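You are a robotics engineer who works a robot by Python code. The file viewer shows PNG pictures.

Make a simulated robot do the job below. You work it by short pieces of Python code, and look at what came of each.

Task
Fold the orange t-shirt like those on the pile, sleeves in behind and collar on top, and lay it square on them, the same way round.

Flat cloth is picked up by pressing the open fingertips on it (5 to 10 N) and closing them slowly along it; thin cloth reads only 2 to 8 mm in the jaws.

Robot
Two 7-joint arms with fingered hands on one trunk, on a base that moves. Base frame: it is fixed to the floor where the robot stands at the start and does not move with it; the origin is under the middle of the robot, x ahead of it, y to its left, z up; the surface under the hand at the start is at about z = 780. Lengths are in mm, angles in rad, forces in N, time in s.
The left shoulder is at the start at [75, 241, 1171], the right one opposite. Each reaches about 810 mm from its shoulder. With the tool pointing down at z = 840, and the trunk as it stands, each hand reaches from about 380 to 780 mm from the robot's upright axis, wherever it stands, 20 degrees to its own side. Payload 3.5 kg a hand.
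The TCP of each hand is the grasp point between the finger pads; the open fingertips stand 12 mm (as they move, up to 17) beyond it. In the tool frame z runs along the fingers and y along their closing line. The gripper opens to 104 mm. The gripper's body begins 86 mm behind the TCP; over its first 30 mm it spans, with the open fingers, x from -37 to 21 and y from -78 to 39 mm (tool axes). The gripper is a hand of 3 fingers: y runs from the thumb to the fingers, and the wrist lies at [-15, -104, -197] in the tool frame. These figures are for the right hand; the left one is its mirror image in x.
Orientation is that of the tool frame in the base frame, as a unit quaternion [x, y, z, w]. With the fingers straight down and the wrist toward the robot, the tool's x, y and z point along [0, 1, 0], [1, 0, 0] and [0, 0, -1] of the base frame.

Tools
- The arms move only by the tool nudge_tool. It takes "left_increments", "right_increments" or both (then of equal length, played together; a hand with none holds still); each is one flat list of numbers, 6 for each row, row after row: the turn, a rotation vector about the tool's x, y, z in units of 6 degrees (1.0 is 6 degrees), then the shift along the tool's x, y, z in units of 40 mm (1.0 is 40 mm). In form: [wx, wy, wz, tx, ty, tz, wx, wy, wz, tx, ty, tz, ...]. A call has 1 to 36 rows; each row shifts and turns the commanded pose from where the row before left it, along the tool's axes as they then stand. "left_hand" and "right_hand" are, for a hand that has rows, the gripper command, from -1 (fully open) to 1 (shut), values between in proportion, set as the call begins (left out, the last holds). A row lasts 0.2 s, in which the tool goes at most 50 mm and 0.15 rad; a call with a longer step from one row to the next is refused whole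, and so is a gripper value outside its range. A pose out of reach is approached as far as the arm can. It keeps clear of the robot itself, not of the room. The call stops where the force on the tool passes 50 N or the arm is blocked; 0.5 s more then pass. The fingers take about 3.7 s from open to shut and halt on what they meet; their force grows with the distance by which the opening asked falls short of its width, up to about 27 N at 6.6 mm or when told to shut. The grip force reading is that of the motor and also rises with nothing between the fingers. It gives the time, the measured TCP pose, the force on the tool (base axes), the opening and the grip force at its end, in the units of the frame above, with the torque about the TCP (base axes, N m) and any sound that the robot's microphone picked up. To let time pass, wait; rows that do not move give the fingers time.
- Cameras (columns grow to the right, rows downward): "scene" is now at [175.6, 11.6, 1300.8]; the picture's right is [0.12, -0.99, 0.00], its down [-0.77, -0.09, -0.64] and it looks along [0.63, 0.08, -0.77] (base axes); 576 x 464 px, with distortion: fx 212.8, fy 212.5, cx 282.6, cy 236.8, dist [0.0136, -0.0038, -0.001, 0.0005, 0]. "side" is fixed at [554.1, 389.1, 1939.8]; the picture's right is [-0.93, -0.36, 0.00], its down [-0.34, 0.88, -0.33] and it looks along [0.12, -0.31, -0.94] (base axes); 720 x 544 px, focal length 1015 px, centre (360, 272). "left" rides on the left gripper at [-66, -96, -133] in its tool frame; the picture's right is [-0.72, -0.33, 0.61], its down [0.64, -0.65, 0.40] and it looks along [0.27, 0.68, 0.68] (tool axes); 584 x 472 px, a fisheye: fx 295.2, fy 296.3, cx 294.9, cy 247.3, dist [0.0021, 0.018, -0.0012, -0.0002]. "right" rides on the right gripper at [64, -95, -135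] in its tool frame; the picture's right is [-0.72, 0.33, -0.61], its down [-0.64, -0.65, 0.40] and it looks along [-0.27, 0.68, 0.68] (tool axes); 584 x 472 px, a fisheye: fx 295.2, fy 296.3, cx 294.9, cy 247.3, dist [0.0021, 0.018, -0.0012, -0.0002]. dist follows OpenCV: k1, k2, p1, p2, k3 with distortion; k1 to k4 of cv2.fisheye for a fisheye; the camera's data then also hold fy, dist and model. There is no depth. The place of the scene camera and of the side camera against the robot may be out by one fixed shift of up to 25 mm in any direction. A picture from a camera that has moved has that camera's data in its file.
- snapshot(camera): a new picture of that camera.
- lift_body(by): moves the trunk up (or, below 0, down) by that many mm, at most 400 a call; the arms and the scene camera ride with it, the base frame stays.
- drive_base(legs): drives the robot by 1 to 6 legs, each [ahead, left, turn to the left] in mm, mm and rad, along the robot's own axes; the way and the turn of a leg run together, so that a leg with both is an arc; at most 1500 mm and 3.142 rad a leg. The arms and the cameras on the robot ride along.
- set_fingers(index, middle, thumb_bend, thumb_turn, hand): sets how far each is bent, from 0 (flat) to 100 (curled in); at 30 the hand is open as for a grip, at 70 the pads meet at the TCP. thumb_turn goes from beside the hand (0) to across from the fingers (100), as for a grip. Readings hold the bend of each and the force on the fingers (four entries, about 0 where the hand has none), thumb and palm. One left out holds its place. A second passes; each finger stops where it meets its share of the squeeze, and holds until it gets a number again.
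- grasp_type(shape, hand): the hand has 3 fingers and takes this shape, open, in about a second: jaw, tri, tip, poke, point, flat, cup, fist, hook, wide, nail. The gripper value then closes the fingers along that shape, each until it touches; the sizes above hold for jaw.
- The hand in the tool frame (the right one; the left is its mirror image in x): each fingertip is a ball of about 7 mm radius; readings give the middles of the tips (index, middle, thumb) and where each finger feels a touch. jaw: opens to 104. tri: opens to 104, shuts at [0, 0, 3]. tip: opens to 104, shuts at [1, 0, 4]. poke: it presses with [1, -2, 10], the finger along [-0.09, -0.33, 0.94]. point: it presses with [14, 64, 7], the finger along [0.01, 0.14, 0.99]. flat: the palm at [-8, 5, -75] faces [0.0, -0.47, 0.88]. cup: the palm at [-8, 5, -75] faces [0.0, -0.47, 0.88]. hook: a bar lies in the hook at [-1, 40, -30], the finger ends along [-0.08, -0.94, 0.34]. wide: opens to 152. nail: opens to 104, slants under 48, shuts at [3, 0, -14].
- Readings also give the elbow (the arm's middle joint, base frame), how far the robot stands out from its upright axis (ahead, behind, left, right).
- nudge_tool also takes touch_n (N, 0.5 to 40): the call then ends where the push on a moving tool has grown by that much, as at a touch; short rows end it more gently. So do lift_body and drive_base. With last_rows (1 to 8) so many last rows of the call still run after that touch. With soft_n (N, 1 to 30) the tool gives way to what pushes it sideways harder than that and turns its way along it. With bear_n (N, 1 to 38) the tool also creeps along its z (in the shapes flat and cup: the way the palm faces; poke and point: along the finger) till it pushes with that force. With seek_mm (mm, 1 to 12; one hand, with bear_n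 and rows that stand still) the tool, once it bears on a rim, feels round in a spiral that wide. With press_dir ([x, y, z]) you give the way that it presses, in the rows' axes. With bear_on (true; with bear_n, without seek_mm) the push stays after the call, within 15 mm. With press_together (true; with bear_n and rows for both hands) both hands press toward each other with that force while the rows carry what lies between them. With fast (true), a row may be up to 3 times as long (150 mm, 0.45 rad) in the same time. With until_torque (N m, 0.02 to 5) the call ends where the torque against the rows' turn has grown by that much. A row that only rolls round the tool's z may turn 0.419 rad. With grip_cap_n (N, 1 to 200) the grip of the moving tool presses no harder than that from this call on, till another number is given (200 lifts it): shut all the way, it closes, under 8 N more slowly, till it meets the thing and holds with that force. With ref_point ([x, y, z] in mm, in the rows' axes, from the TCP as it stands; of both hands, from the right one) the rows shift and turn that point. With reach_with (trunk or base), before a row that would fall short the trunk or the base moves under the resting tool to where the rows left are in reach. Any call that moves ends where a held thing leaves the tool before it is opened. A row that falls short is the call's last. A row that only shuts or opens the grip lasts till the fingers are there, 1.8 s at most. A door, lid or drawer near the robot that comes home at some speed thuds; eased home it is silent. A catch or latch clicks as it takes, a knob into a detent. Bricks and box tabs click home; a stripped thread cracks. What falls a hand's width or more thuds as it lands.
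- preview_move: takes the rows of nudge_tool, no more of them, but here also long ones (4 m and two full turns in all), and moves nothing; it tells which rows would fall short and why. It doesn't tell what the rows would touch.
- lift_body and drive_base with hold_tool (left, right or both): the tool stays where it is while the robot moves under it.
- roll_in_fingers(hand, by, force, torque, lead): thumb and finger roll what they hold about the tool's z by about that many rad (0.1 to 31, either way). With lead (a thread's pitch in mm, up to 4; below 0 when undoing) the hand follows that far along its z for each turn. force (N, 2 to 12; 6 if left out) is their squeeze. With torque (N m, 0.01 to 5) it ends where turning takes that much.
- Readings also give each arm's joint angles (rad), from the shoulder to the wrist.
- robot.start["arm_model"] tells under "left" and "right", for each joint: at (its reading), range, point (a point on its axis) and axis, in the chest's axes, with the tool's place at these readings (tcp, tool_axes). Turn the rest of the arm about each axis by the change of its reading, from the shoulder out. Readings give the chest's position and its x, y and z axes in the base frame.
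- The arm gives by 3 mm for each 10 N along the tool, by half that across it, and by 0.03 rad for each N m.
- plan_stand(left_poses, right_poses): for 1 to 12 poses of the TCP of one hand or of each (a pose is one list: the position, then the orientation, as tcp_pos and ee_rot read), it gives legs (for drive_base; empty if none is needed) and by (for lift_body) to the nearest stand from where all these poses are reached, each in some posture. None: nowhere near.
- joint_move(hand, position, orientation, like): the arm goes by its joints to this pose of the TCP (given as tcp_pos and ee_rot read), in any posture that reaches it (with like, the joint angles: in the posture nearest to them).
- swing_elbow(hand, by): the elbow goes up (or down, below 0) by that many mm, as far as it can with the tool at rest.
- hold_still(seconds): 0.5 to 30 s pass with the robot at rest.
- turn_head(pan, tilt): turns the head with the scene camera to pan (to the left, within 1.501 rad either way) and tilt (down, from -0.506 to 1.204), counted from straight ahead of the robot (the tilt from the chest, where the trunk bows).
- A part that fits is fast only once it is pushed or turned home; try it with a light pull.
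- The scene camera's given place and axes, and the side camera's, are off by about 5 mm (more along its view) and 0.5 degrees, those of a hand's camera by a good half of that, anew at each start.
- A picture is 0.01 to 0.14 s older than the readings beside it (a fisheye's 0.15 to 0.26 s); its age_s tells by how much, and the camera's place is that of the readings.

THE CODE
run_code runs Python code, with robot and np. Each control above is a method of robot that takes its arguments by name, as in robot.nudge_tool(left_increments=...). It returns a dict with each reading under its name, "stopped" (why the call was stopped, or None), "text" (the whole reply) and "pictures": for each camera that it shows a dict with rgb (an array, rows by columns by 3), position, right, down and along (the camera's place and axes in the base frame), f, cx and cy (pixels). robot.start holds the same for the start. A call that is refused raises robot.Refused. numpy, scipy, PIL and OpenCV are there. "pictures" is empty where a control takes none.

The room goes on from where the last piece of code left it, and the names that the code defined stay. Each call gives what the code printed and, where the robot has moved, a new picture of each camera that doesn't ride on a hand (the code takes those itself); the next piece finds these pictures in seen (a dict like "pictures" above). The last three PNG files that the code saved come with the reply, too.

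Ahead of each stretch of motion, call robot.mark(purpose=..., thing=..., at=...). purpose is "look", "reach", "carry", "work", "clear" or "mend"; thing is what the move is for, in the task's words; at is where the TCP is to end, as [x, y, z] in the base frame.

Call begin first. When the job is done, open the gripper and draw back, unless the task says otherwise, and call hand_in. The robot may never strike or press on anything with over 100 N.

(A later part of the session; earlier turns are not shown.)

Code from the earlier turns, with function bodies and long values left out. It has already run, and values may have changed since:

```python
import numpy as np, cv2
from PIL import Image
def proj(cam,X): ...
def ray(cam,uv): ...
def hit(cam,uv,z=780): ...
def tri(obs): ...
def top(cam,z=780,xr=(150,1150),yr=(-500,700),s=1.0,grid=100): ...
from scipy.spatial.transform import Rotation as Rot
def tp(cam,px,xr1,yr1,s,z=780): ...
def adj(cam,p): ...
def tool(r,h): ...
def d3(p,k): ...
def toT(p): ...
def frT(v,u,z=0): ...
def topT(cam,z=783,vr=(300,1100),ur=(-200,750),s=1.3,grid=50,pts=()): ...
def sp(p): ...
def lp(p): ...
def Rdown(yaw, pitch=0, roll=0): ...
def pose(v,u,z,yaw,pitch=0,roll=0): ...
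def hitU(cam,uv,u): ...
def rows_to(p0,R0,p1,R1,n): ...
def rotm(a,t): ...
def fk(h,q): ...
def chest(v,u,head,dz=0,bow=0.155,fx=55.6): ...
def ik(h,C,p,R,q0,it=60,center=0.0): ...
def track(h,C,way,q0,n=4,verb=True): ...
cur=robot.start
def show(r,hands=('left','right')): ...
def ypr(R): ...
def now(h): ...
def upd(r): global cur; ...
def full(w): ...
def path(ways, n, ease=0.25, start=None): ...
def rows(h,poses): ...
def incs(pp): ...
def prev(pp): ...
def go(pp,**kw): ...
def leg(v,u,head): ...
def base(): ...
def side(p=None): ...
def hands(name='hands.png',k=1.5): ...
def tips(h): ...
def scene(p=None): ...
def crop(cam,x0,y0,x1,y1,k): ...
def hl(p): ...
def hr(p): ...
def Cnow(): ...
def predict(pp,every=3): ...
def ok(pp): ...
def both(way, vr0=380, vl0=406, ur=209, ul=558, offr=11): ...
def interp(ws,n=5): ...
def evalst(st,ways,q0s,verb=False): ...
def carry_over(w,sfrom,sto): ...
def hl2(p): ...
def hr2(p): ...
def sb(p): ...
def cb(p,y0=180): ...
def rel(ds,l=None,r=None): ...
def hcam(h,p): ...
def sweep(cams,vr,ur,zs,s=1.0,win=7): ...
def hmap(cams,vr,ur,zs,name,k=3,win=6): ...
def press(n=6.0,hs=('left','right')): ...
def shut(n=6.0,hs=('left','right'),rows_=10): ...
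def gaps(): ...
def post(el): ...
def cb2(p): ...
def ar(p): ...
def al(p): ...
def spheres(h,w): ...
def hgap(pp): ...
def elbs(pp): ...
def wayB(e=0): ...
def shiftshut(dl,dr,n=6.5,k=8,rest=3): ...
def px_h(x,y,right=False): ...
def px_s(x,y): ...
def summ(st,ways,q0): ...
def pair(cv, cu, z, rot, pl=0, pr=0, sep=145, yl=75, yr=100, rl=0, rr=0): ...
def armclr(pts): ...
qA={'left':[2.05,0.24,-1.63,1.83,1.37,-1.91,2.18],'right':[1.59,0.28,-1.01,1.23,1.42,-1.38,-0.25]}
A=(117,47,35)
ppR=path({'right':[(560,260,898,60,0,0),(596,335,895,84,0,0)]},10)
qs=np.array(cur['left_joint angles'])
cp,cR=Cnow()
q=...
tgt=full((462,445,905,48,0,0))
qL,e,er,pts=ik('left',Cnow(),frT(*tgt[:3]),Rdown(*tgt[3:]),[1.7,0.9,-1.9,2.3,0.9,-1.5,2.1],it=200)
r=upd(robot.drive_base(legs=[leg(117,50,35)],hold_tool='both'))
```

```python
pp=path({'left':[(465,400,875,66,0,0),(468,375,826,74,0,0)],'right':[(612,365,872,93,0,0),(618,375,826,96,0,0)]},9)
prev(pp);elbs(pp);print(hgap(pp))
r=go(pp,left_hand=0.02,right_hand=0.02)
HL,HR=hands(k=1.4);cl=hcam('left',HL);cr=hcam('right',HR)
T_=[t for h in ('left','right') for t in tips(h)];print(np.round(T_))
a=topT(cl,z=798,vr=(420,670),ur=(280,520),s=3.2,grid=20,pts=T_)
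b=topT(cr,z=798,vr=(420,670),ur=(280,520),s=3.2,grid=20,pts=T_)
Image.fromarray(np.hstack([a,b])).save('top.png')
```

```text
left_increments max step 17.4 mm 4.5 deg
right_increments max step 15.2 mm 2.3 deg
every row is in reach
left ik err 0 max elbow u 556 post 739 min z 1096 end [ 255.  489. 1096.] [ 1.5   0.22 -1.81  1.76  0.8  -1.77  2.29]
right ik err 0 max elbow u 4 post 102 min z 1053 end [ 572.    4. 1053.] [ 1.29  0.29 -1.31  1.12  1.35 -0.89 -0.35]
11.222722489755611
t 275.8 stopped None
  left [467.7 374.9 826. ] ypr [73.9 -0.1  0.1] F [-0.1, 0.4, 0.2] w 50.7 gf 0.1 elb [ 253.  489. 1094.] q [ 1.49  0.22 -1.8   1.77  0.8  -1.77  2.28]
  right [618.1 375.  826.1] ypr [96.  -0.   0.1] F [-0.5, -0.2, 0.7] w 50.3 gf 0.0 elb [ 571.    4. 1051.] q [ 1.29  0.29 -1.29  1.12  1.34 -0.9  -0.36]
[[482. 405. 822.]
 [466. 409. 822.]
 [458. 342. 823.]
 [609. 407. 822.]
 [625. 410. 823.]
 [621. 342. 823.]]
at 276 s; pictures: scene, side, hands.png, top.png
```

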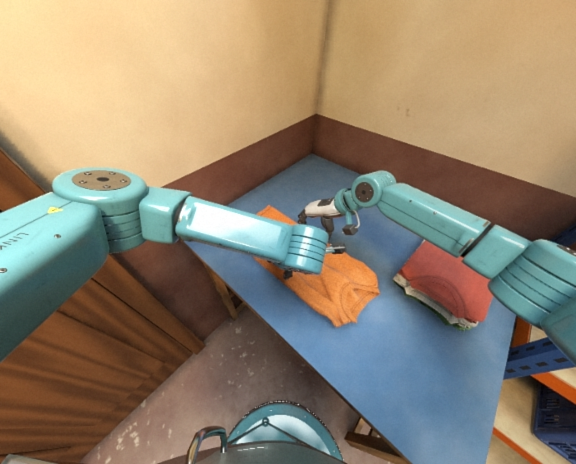

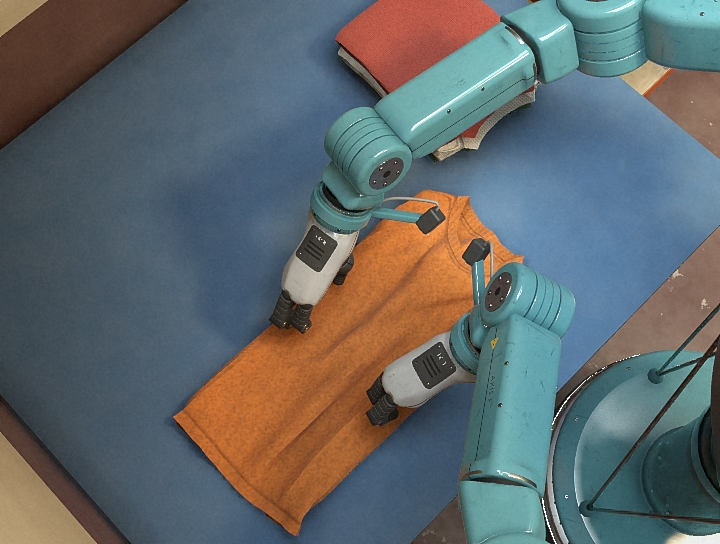

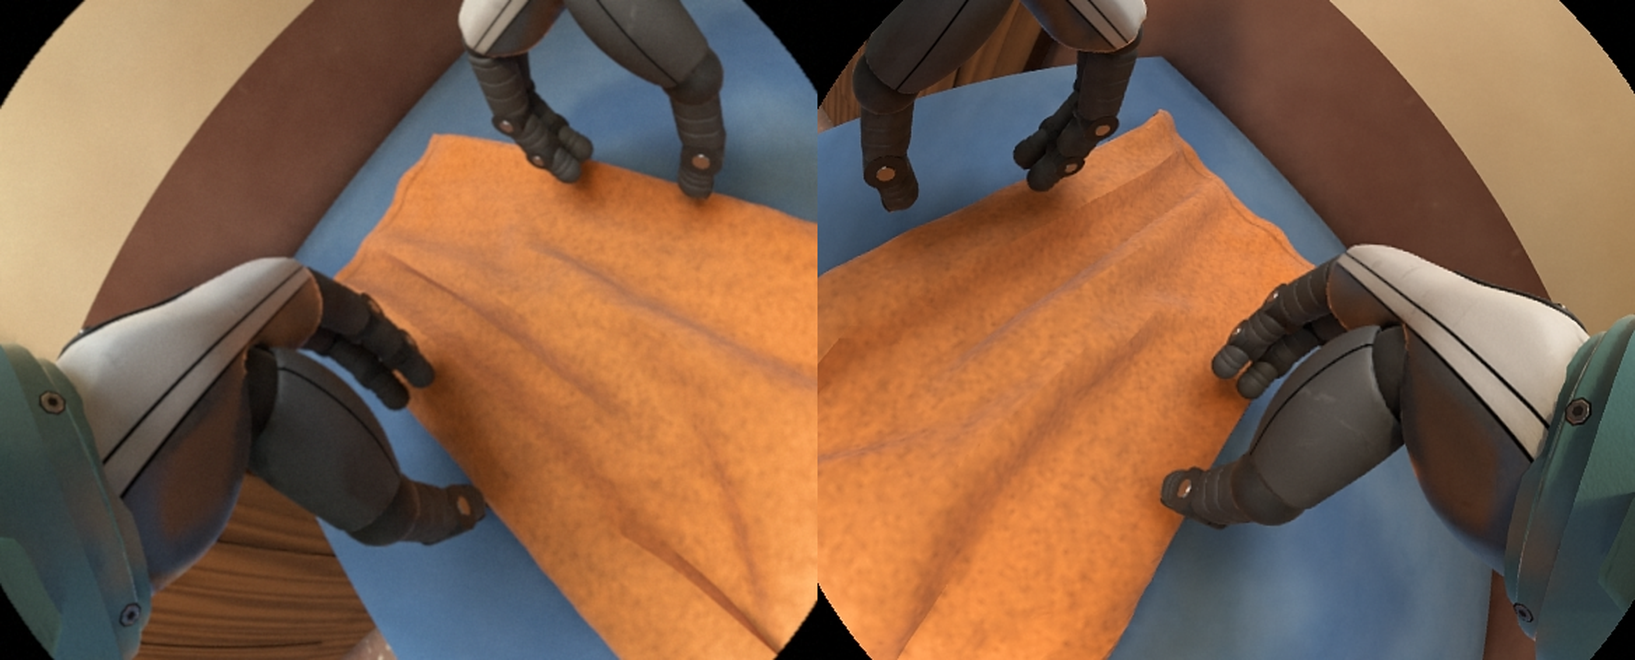

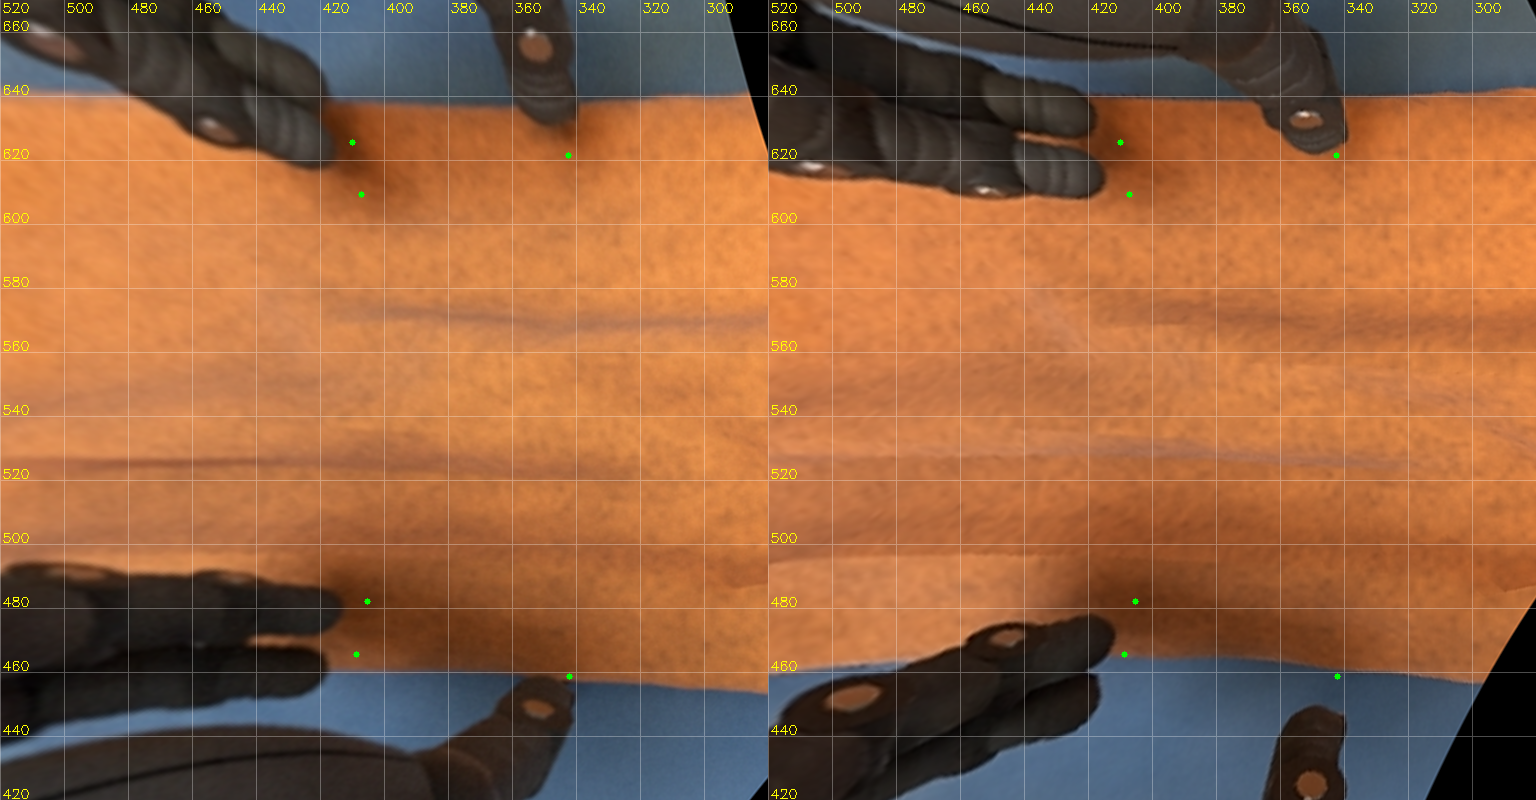

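```python
pp=path({'left':[(472,375,812,76.5,0,0),(473,375,797,77,0,0)],'right':[(620.5,375,812,98.5,0,0),(621,375,797,99,0,0)]},4,ease=0)
print(hgap(pp))
r=go(pp)
press(7.0)
print(np.round([t for h in ('left','right') for t in tips(h)]))
print({k:v for k,v in cur.items() if 'force' in k or 'touch' in k})
HL,HR=hands(k=1.4)
```

```text
8.388804348039159
t 277.1 stopped None
  left [473.4 374.9 797.1] ypr [76.7  0.1 -0.1] F [-0.2, 0.4, 1.2] w 50.7 gf 0.0 elb [ 257.  476. 1076.] q [ 1.43  0.18 -1.82  1.66  0.76 -1.75  2.31]
  right [620.5 374.9 797.1] ypr [98.7  0.2 -0.3] F [-0.4, 0.3, 1.0] w 50.3 gf 0.0 elb [ 561.   12. 1039.] q [ 1.24  0.25 -1.27  1.01  1.39 -0.87 -0.52]
t 278.5 stopped None
  left [473.7 374.8 795.1] ypr [76.7  0.5 -0.3] F [-0.5, 0.0, 6.5] w 51.0 gf 0.1 elb [ 257.  476. 1074.] q [ 1.42  0.18 -1.82  1.66  0.75 -1.74  2.31]
  right [620.5 375.3 795.3] ypr [98.8  0.3 -0.3] F [-1.6, -0.1, 5.8] w 51.0 gf 0.2 elb [ 560.   13. 1038.] q [ 1.24  0.24 -1.27  1.    1.39 -0.86 -0.53]
[[487. 406. 792.]
 [471. 409. 791.]
 [466. 342. 792.]
 [610. 407. 791.]
 [627. 409. 792.]
 [625. 342. 792.]]
{'left_wrist_force': [-0.5, 0.0, 6.5], 'left_finger_force': 0.1, 'left_finger forces': [0.1, 0.0, 0.0, 0.1, 0.0, 0.0], 'right_wrist_force': [-1.6, -0.1, 5.8], 'right_finger_force': 0.2, 'right_finger forces': [0.0, 0.0, 0.0, 0.0, 0.1, 0.1], 'left_mean force': [-0.19, -0.08, 4.27], 'right_mean force': [-1.17, -0.32, 4.4], 'left_touch': [None, None, [-3.5, -30.6, 11.9]]}
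at 278 s; pictures: scene, side, hands.png
```

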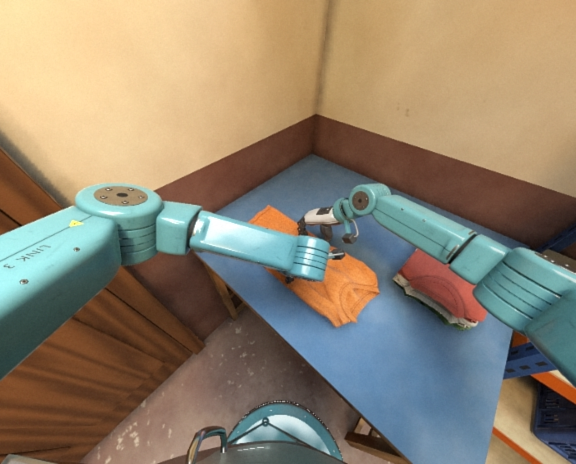

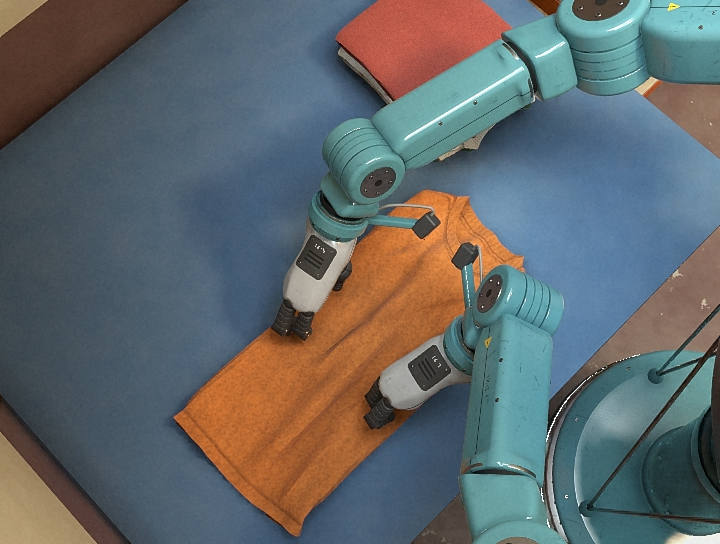

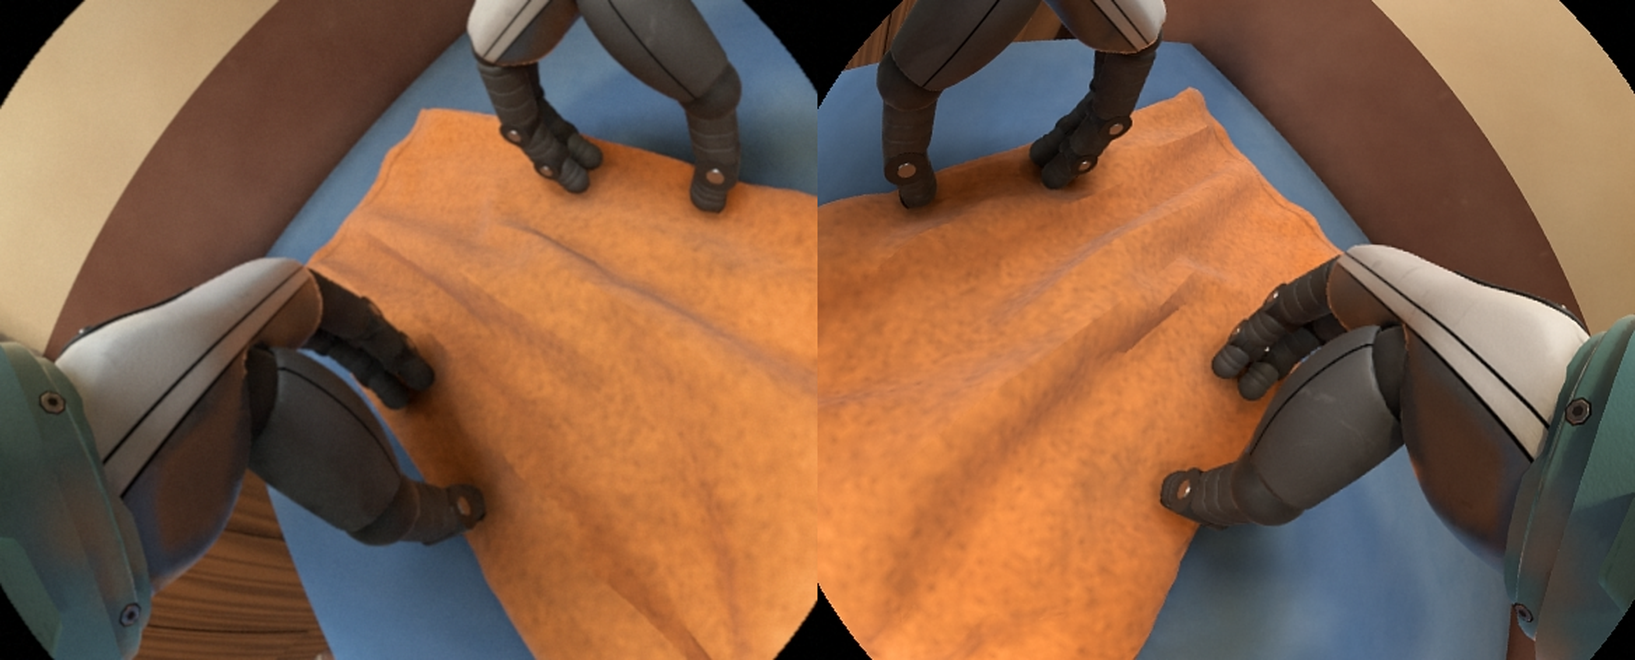

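```python
r=shut(7.0,rows_=11)
print({k:v for k,v in cur.items() if 'finger f' in k or 'touch' in k})
HL,HR=hands(k=1.4)
```

```text
t 283.6 stopped None
  left [472.7 375.4 794.3] ypr [76.7  0.4 -0.2] F [-0.2, 0.5, 6.5] w 6.1 gf 27.2 elb [ 257.  476. 1073.] q [ 1.42  0.18 -1.82  1.66  0.75 -1.74  2.31]
  right [620.5 376.5 795.6] ypr [98.8  0.4 -0.4] F [-1.8, -1.0, 6.7] w 0.0 gf 26.9 elb [ 560.   14. 1038.] q [ 1.24  0.24 -1.27  1.    1.39 -0.86 -0.53]
  left [[-5.6, 18.9, 1.7], [9.0, 7.1, 4.2], [-3.5, 0.9, 0.2]] gaps [4.2 0.5]
  right [[5.4, -0.5, 3.2], [-12.1, 0.5, 3.8], [-0.6, -13.8, 2.9]] gaps [0.6 4.4]
{'left_finger forces': [0.0, 0.1, 0.1, 0.1, 0.0, 0.1], 'right_finger forces': [0.1, 0.0, 0.0, 0.0, 0.0, 0.1], 'left_touch': [None, None, [-3.5, -30.6, 11.9]]}
at 284 s; pictures: scene, side, hands.png
```

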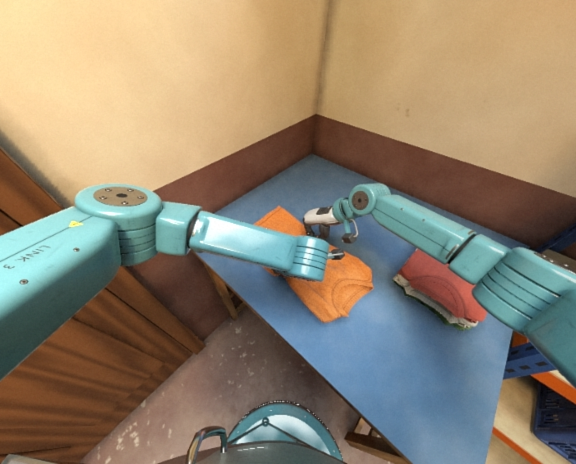

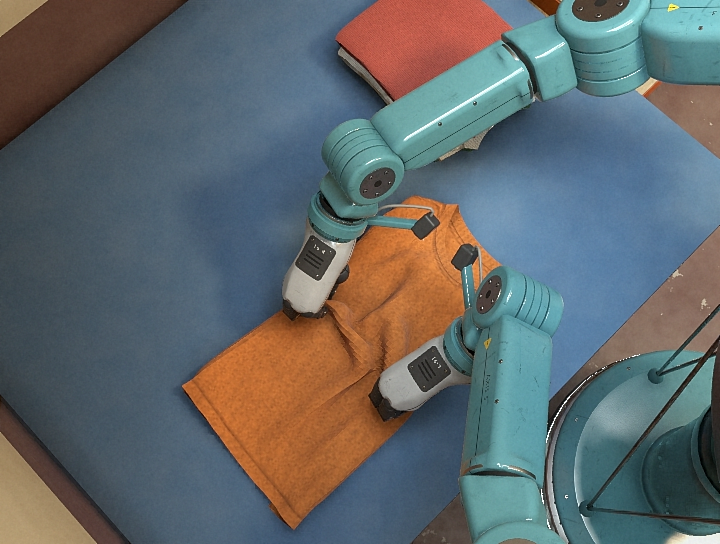

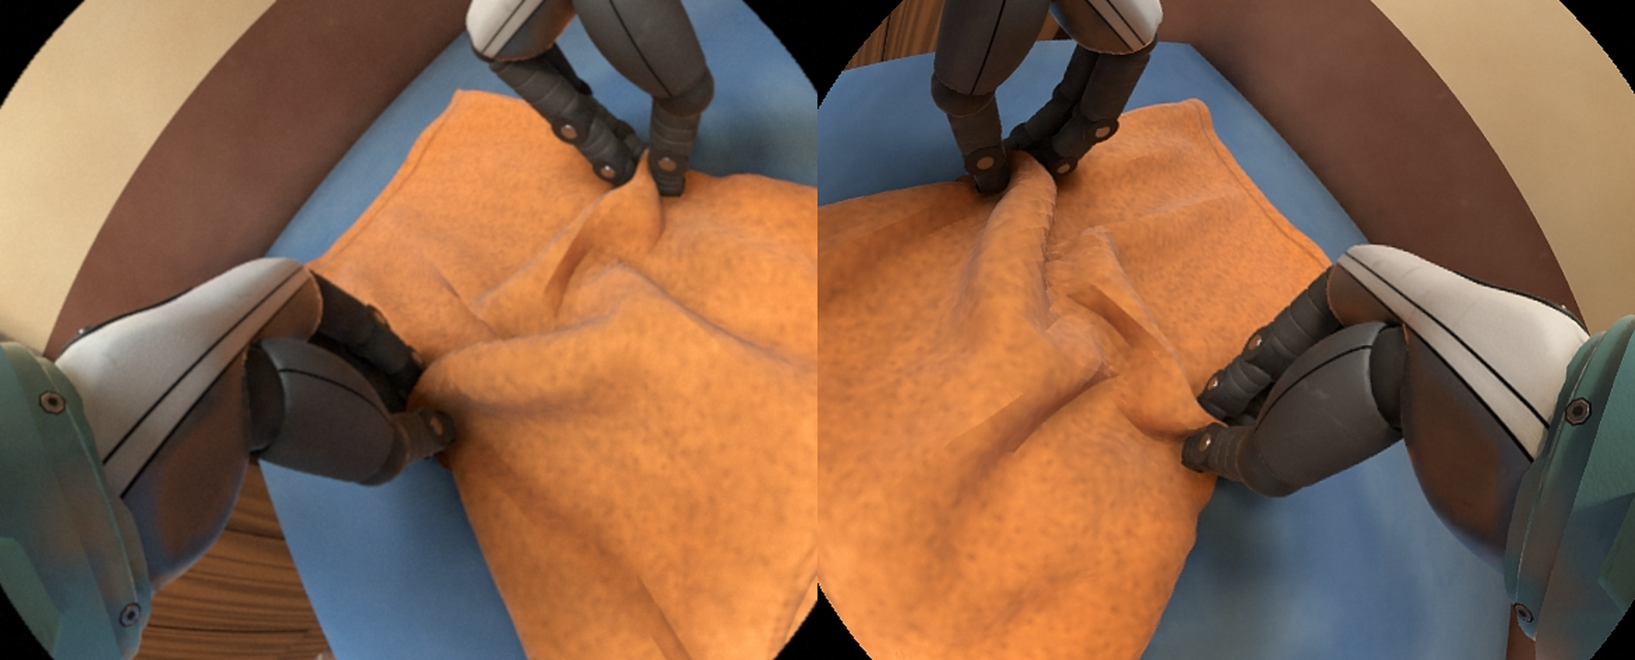

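```python
robot.mark(purpose='work',thing='orange t-shirt',at=[float(x) for x in frT(621,375,1075)])
pp=path({'left':[(472,375,855,77,0,0)],'right':[(621,376,855,99,0,0)]},6)
r=go(pp);gaps()
HL,HR=hands(k=1.4)
Sc=scene();Image.fromarray(Sc['rgb'][180:340,220:420]).resize((200*6,160*6),Image.LANCZOS).save('scene.png')
S=side();Image.fromarray(S['rgb'][170:544,150:560]).resize((410*3,374*3),Image.LANCZOS).save('side.png')
```

```text
t 285.7 stopped None
  left [472.9 374.7 852. ] ypr [76.9 -0.1  0.1] F [-0.3, 0.2, -0.5] w 5.8 gf 27.4 elb [ 258.  487. 1102.] q [ 1.51  0.21 -1.74  1.76  0.85 -1.85  2.29]
  right [622.1 374.8 850.9] ypr [99.2 -0.2  0.4] F [-0.2, 1.0, -0.6] w 0.0 gf 27.0 elb [ 573.    8. 1061.] q [ 1.31  0.28 -1.24  1.1   1.39 -0.98 -0.44]
  left [[-5.6, 18.9, 1.7], [9.0, 7.1, 4.2], [-3.8, 1.0, 1.3]] gaps [4.  0.5]
  right [[5.4, -0.5, 3.2], [-12.1, 0.5, 3.8], [-0.6, -13.8, 2.9]] gaps [0.6 4.4]
at 286 s; pictures: scene, side, hands.png, scene.png, side.png
```

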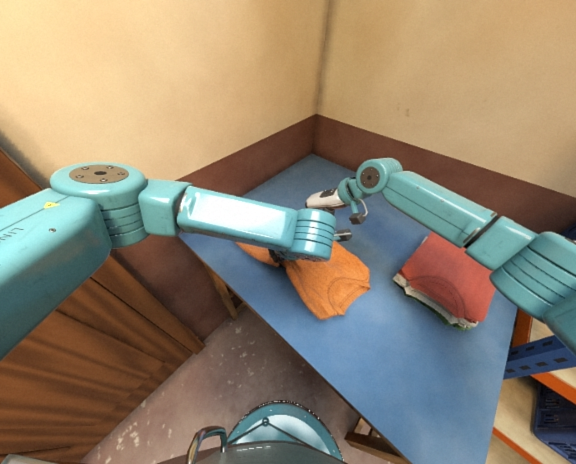

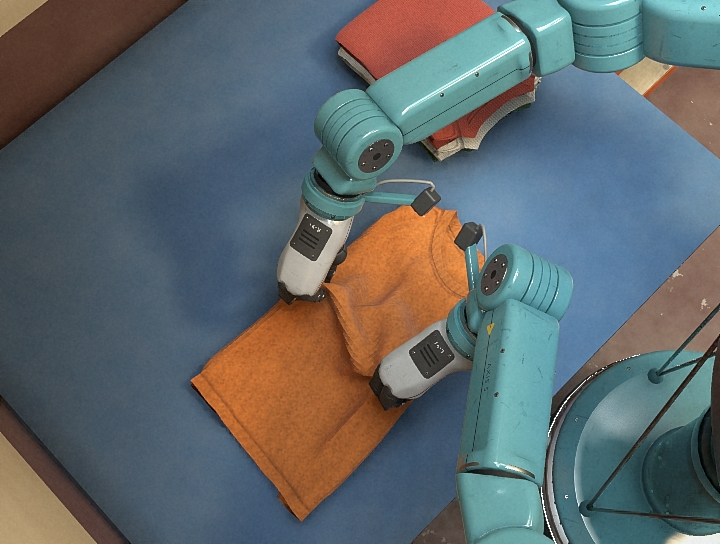

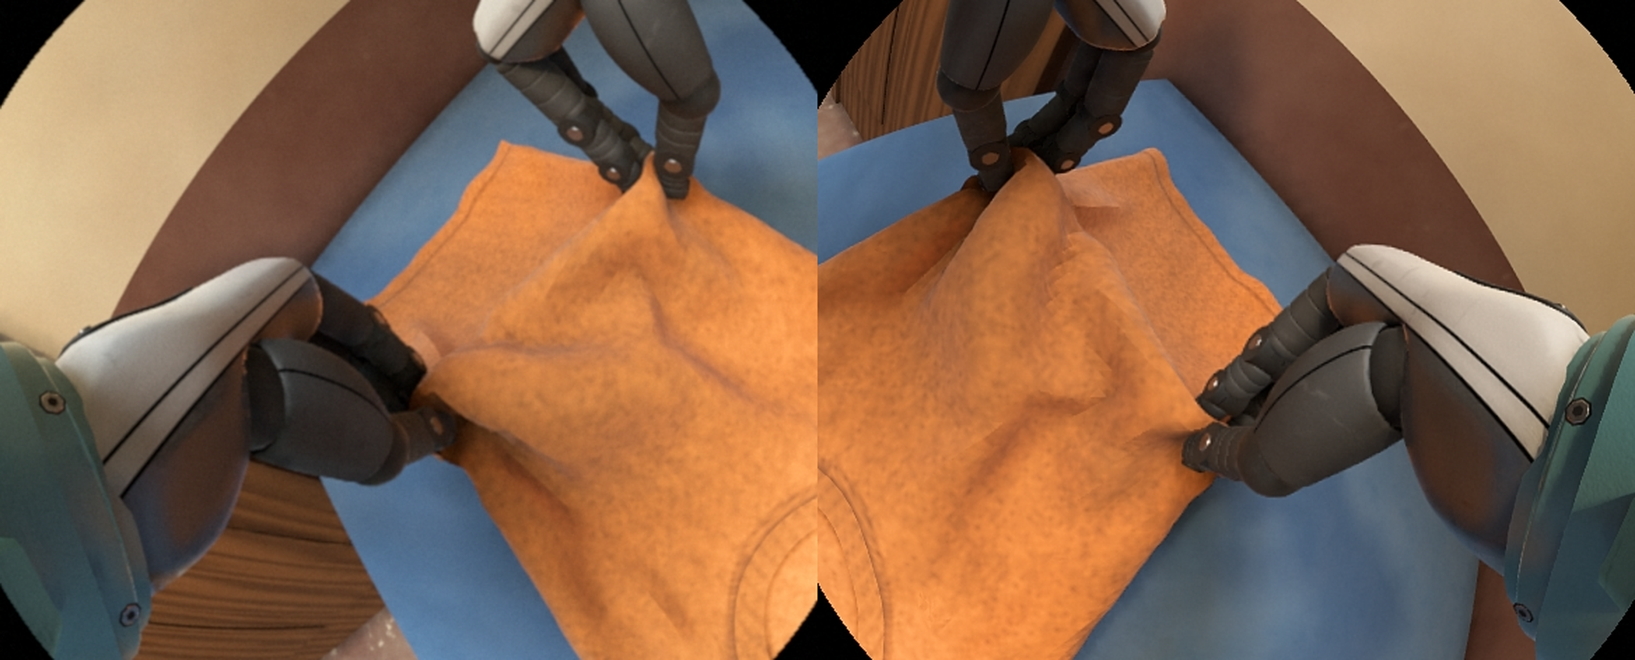

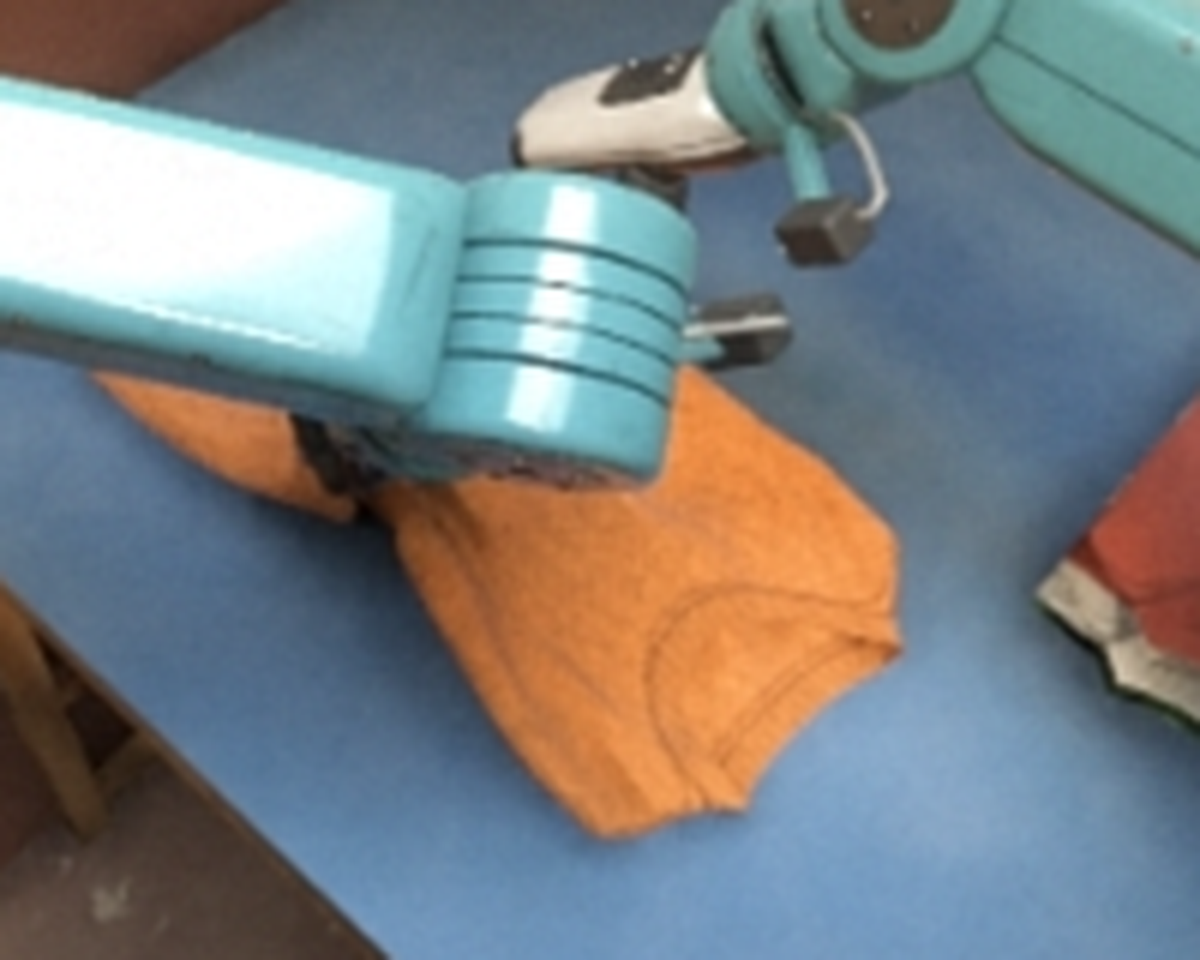

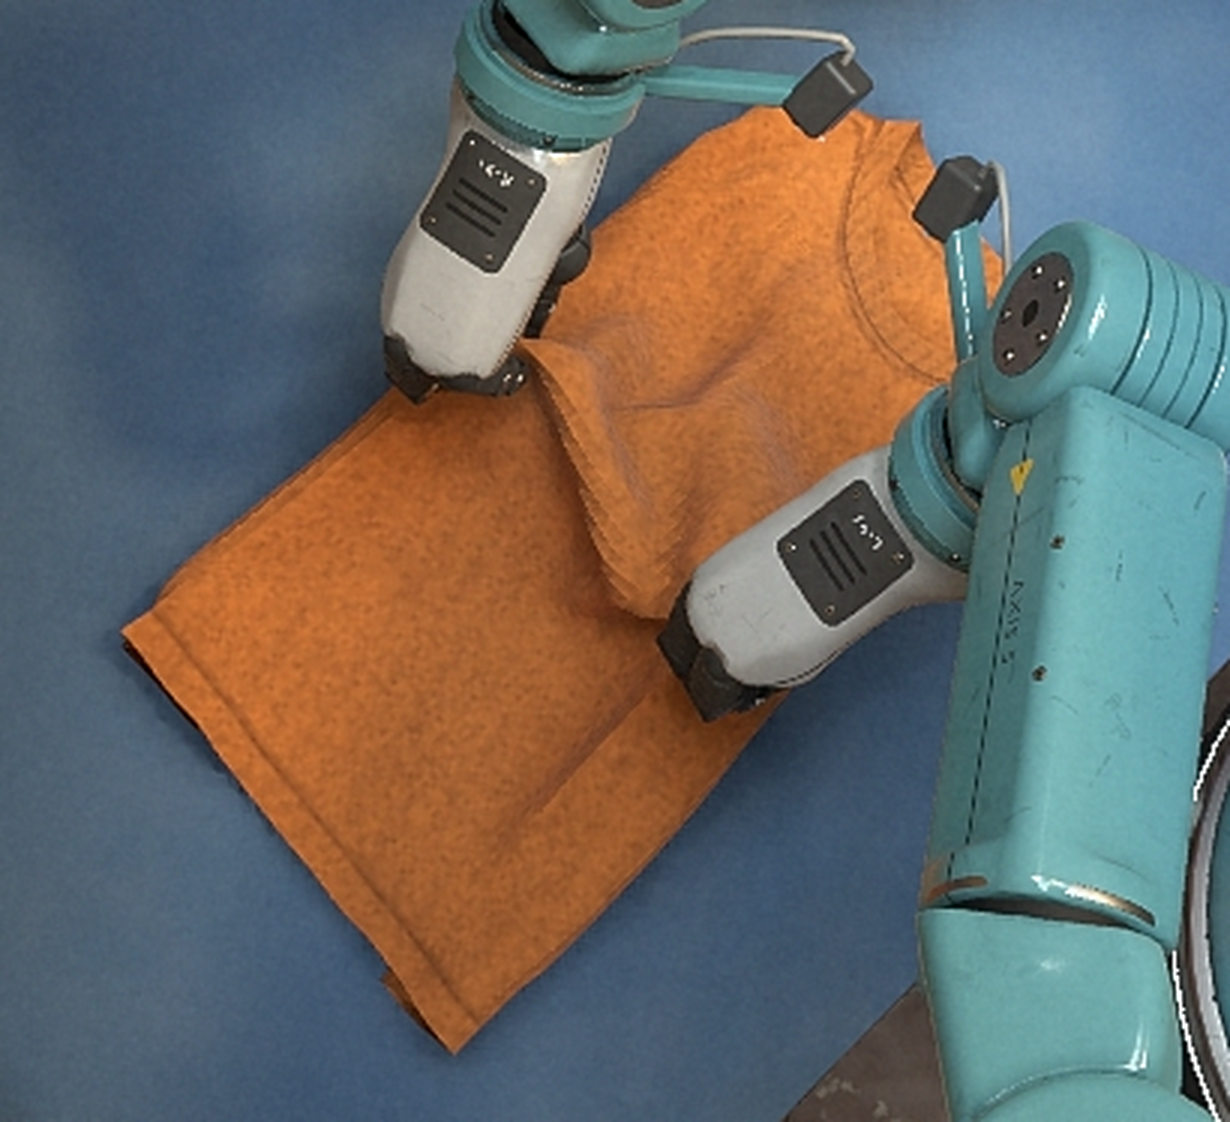

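```python
pp=path({'left':[(472,375,965,77,0,0)],'right':[(622,376,965,99,0,0)]},8)
prev(pp);elbs(pp)
r=go(pp);gaps()
HL,HR=hands(k=1.4)
Sc=scene();Image.fromarray(Sc['rgb'][170:330,210:410]).resize((200*6,160*6),Image.LANCZOS).save('scene.png')
S=side();Image.fromarray(S['rgb'][170:544,150:560]).resize((410*3,374*3),Image.LANCZOS).save('side.png')
```

```text
left_increments max step 17.1 mm 0.0 deg
right_increments max step 17.3 mm 0.1 deg
every row is in reach
left ik err 0 max elbow u 496 post 737 min z 1105 end [ 261.  496. 1172.] [ 1.73  0.23 -1.61  1.85  1.08 -1.98  2.26]
right ik err 0 max elbow u 7 post 154 min z 1064 end [ 590.    7. 1114.] [ 1.5   0.31 -1.19  1.22  1.44 -1.16 -0.31]
t 287.8 stopped None
  left [471.8 375.2 964.3] ypr [77.6 -0.1  0.1] F [-0.4, 0.0, -0.9] w 5.8 gf 27.9 elb [ 262.  491. 1215.] q [ 1.89  0.21 -1.77  1.84  1.23 -1.83  2.33]
  right [620.9 375.8 965.3] ypr [99.  -0.3 -0.2] F [0.1, 0.6, -0.1] w 0.0 gf 26.7 elb [ 590.    8. 1114.] q [ 1.49  0.31 -1.19  1.22  1.43 -1.16 -0.3 ]
  left [[-5.6, 18.9, 1.7], [9.0, 7.1, 4.2], [-3.8, 1.0, 1.3]] gaps [4.  0.5]
  right [[5.4, -0.5, 3.2], [-12.1, 0.5, 3.8], [-0.6, -13.8, 2.9]] gaps [0.6 4.4]
at 289 s; pictures: scene, side, hands.png, scene.png, side.png
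```

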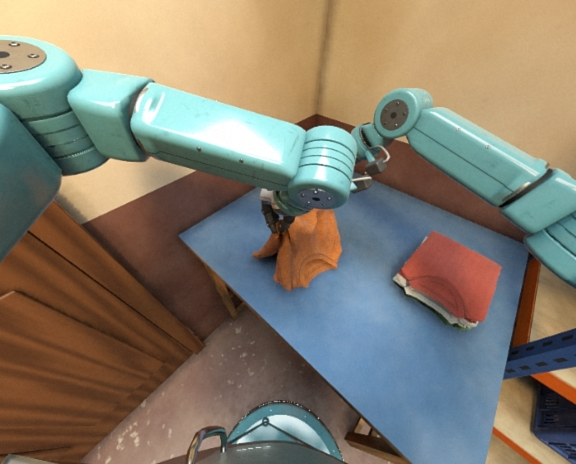

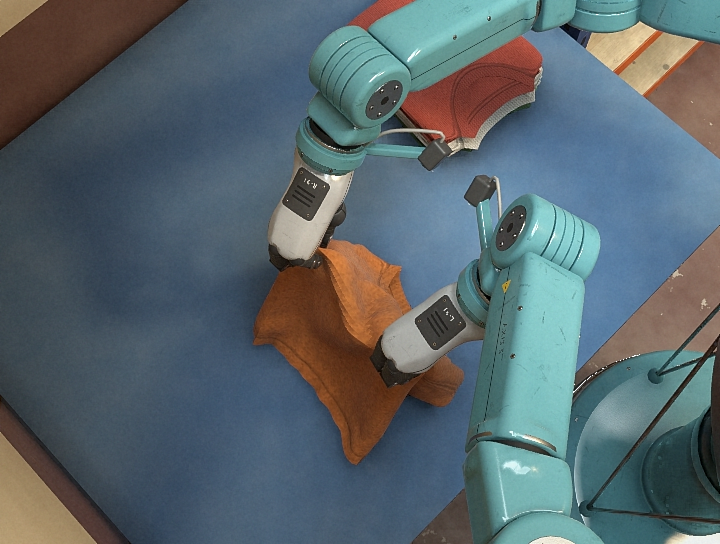

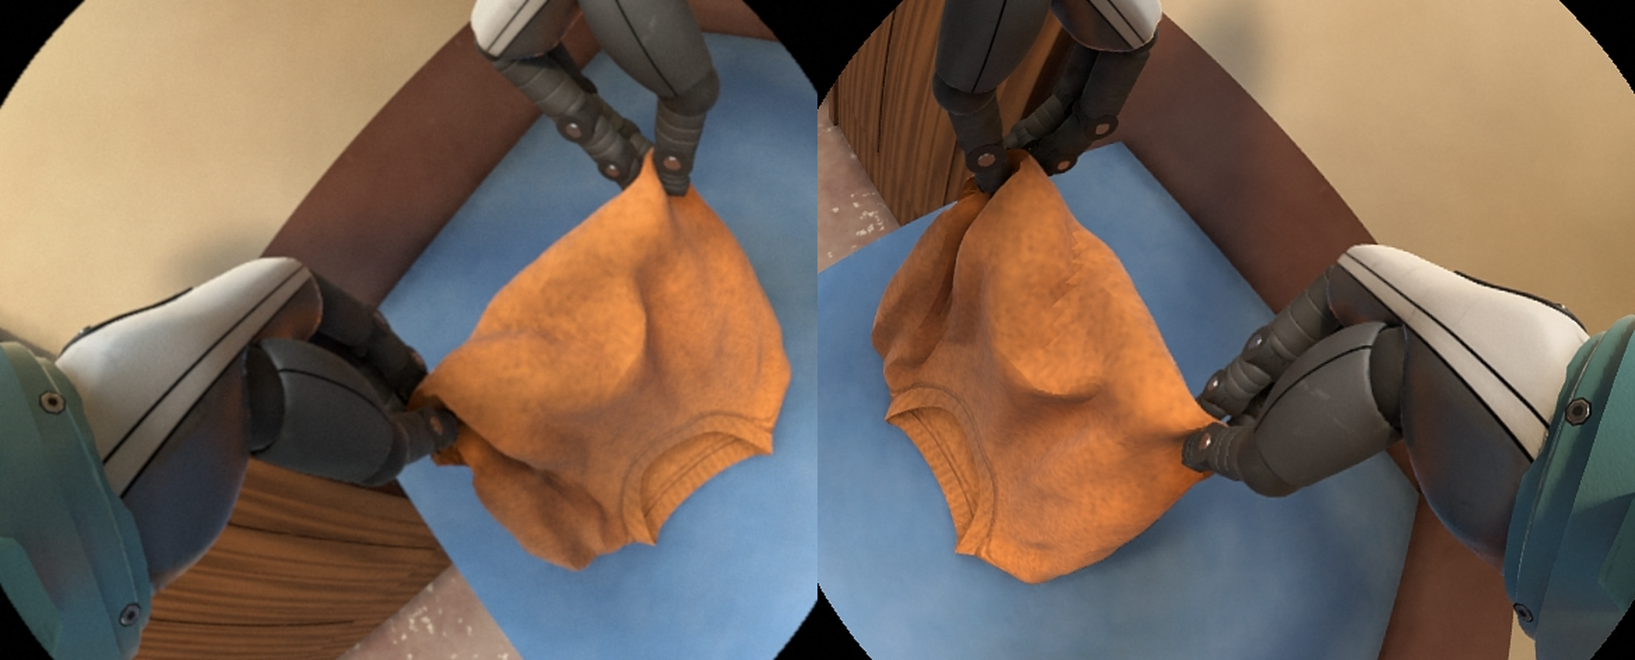

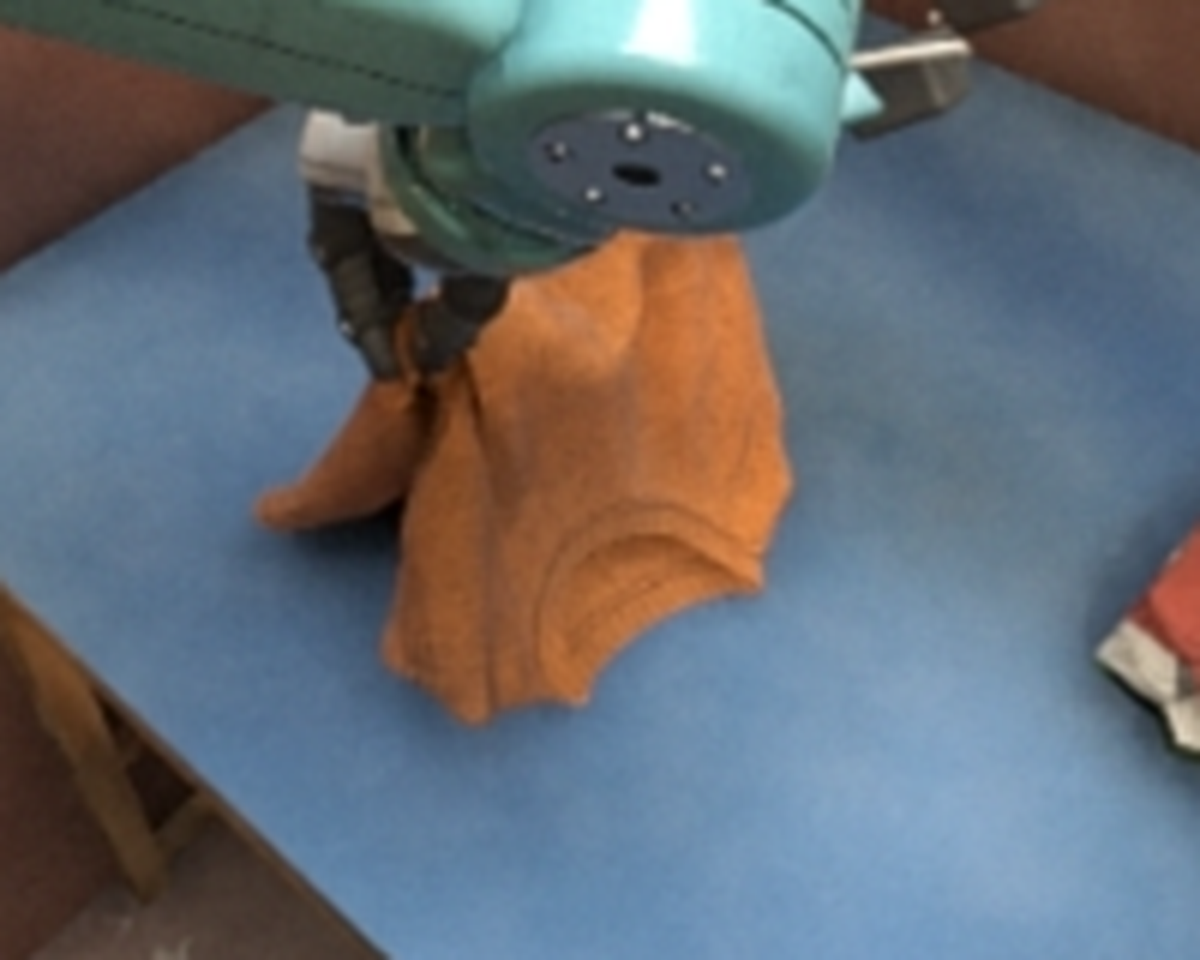

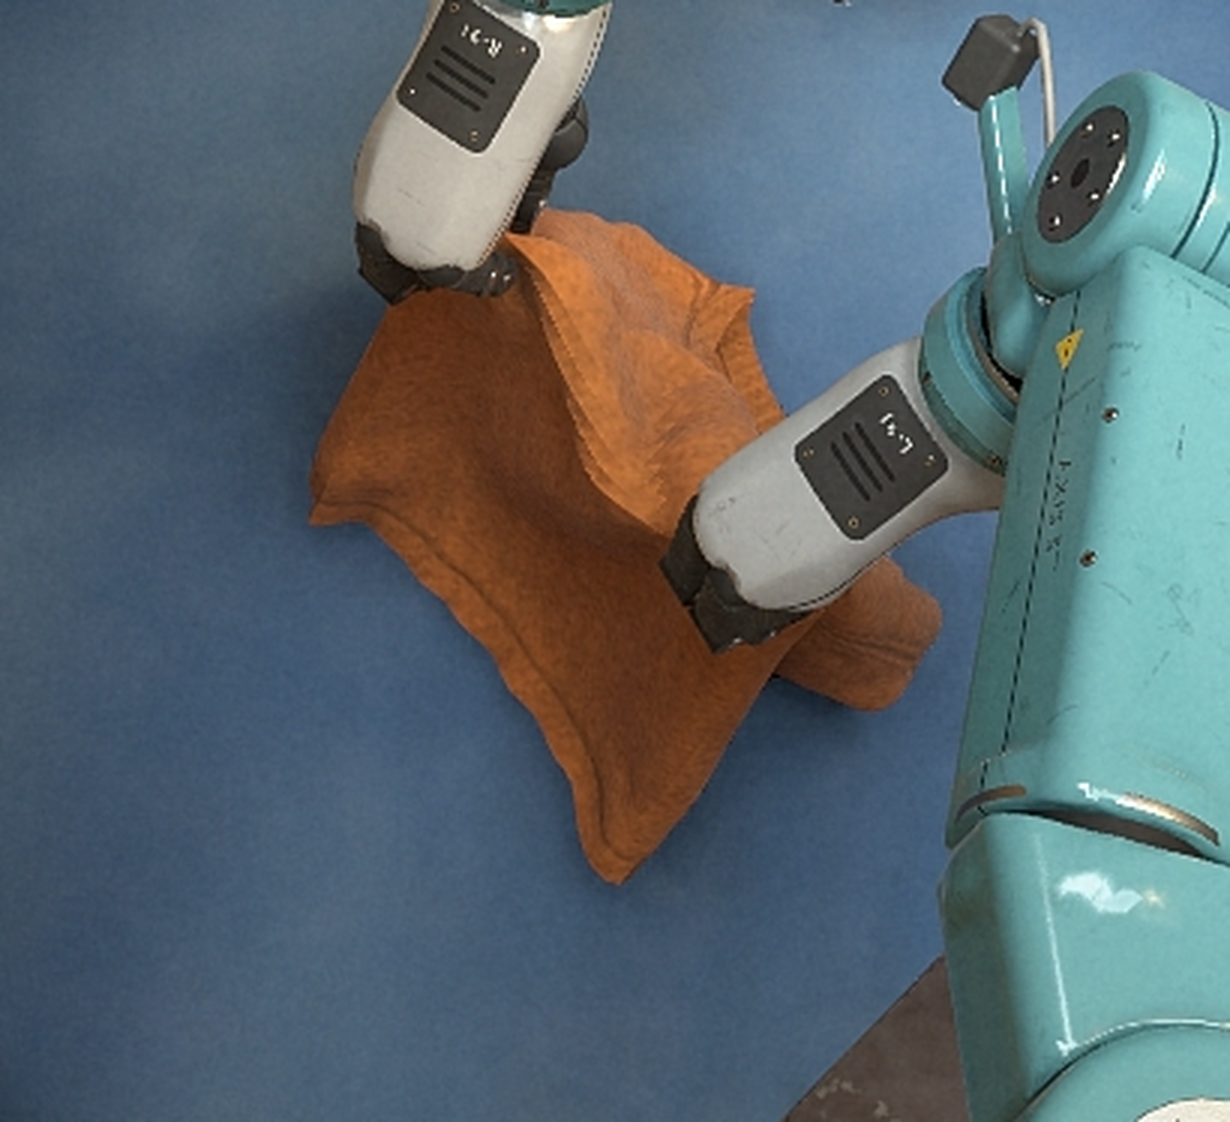

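```python
cl=hcam('left',HL);cr=hcam('right',HR)
def P(obs):
    X,e=tri(obs);return toT(X).round(0),np.round(e,1)
ss=lambda x,y:(150+x/3,170+y/3)
sc_=lambda x,y:(210+x/6,170+y/6)
print('shoulder corner',P([(Sc,sc_(480,725)),(cl,px_h(582,570)),(S,ss(940,620))]))
print('sleeve bend',P([(Sc,sc_(385,655)),(S,ss(875,710))]))
print('near collar tip',P([(Sc,sc_(585,703)),(cl,px_h(655,546)),(cr,px_h(887,418,1))]))
print('far collar tip',P([(Sc,sc_(762,590)),(cl,px_h(772,453)),(cr,px_h(957,553,1)),(S,ss(752,290))]))
print('near hem',P([(Sc,sc_(256,515)),(S,ss(618,882))]))
Image.fromarray(HL['rgb'][240:430,270:500]).resize((230*5,190*5),Image.LANCZOS).save('l.png')
Image.fromarray(HR['rgb'][80:320,20:220]).resize((200*5,240*5),Image.LANCZOS).save('r.png')
Image.fromarray(S['rgb'][340:470,330:480]).resize((150*8,130*8),Image.LANCZOS).save('s.png')
```

```text
shoulder corner (array([441., 313., 798.]), array([1.5, 1.6, 3. ]))
sleeve bend (array([431., 358., 817.]), array([1.6, 1.6]))
near collar tip (array([489., 291., 779.]), array([0.3, 1.6, 1.9]))
far collar tip (array([589., 265., 781.]), array([0.8, 1.6, 1.7, 3.6]))
near hem (array([455., 468., 788.]), array([1., 1.]))
at 289 s; pictures: l.png, r.png, s.png
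```

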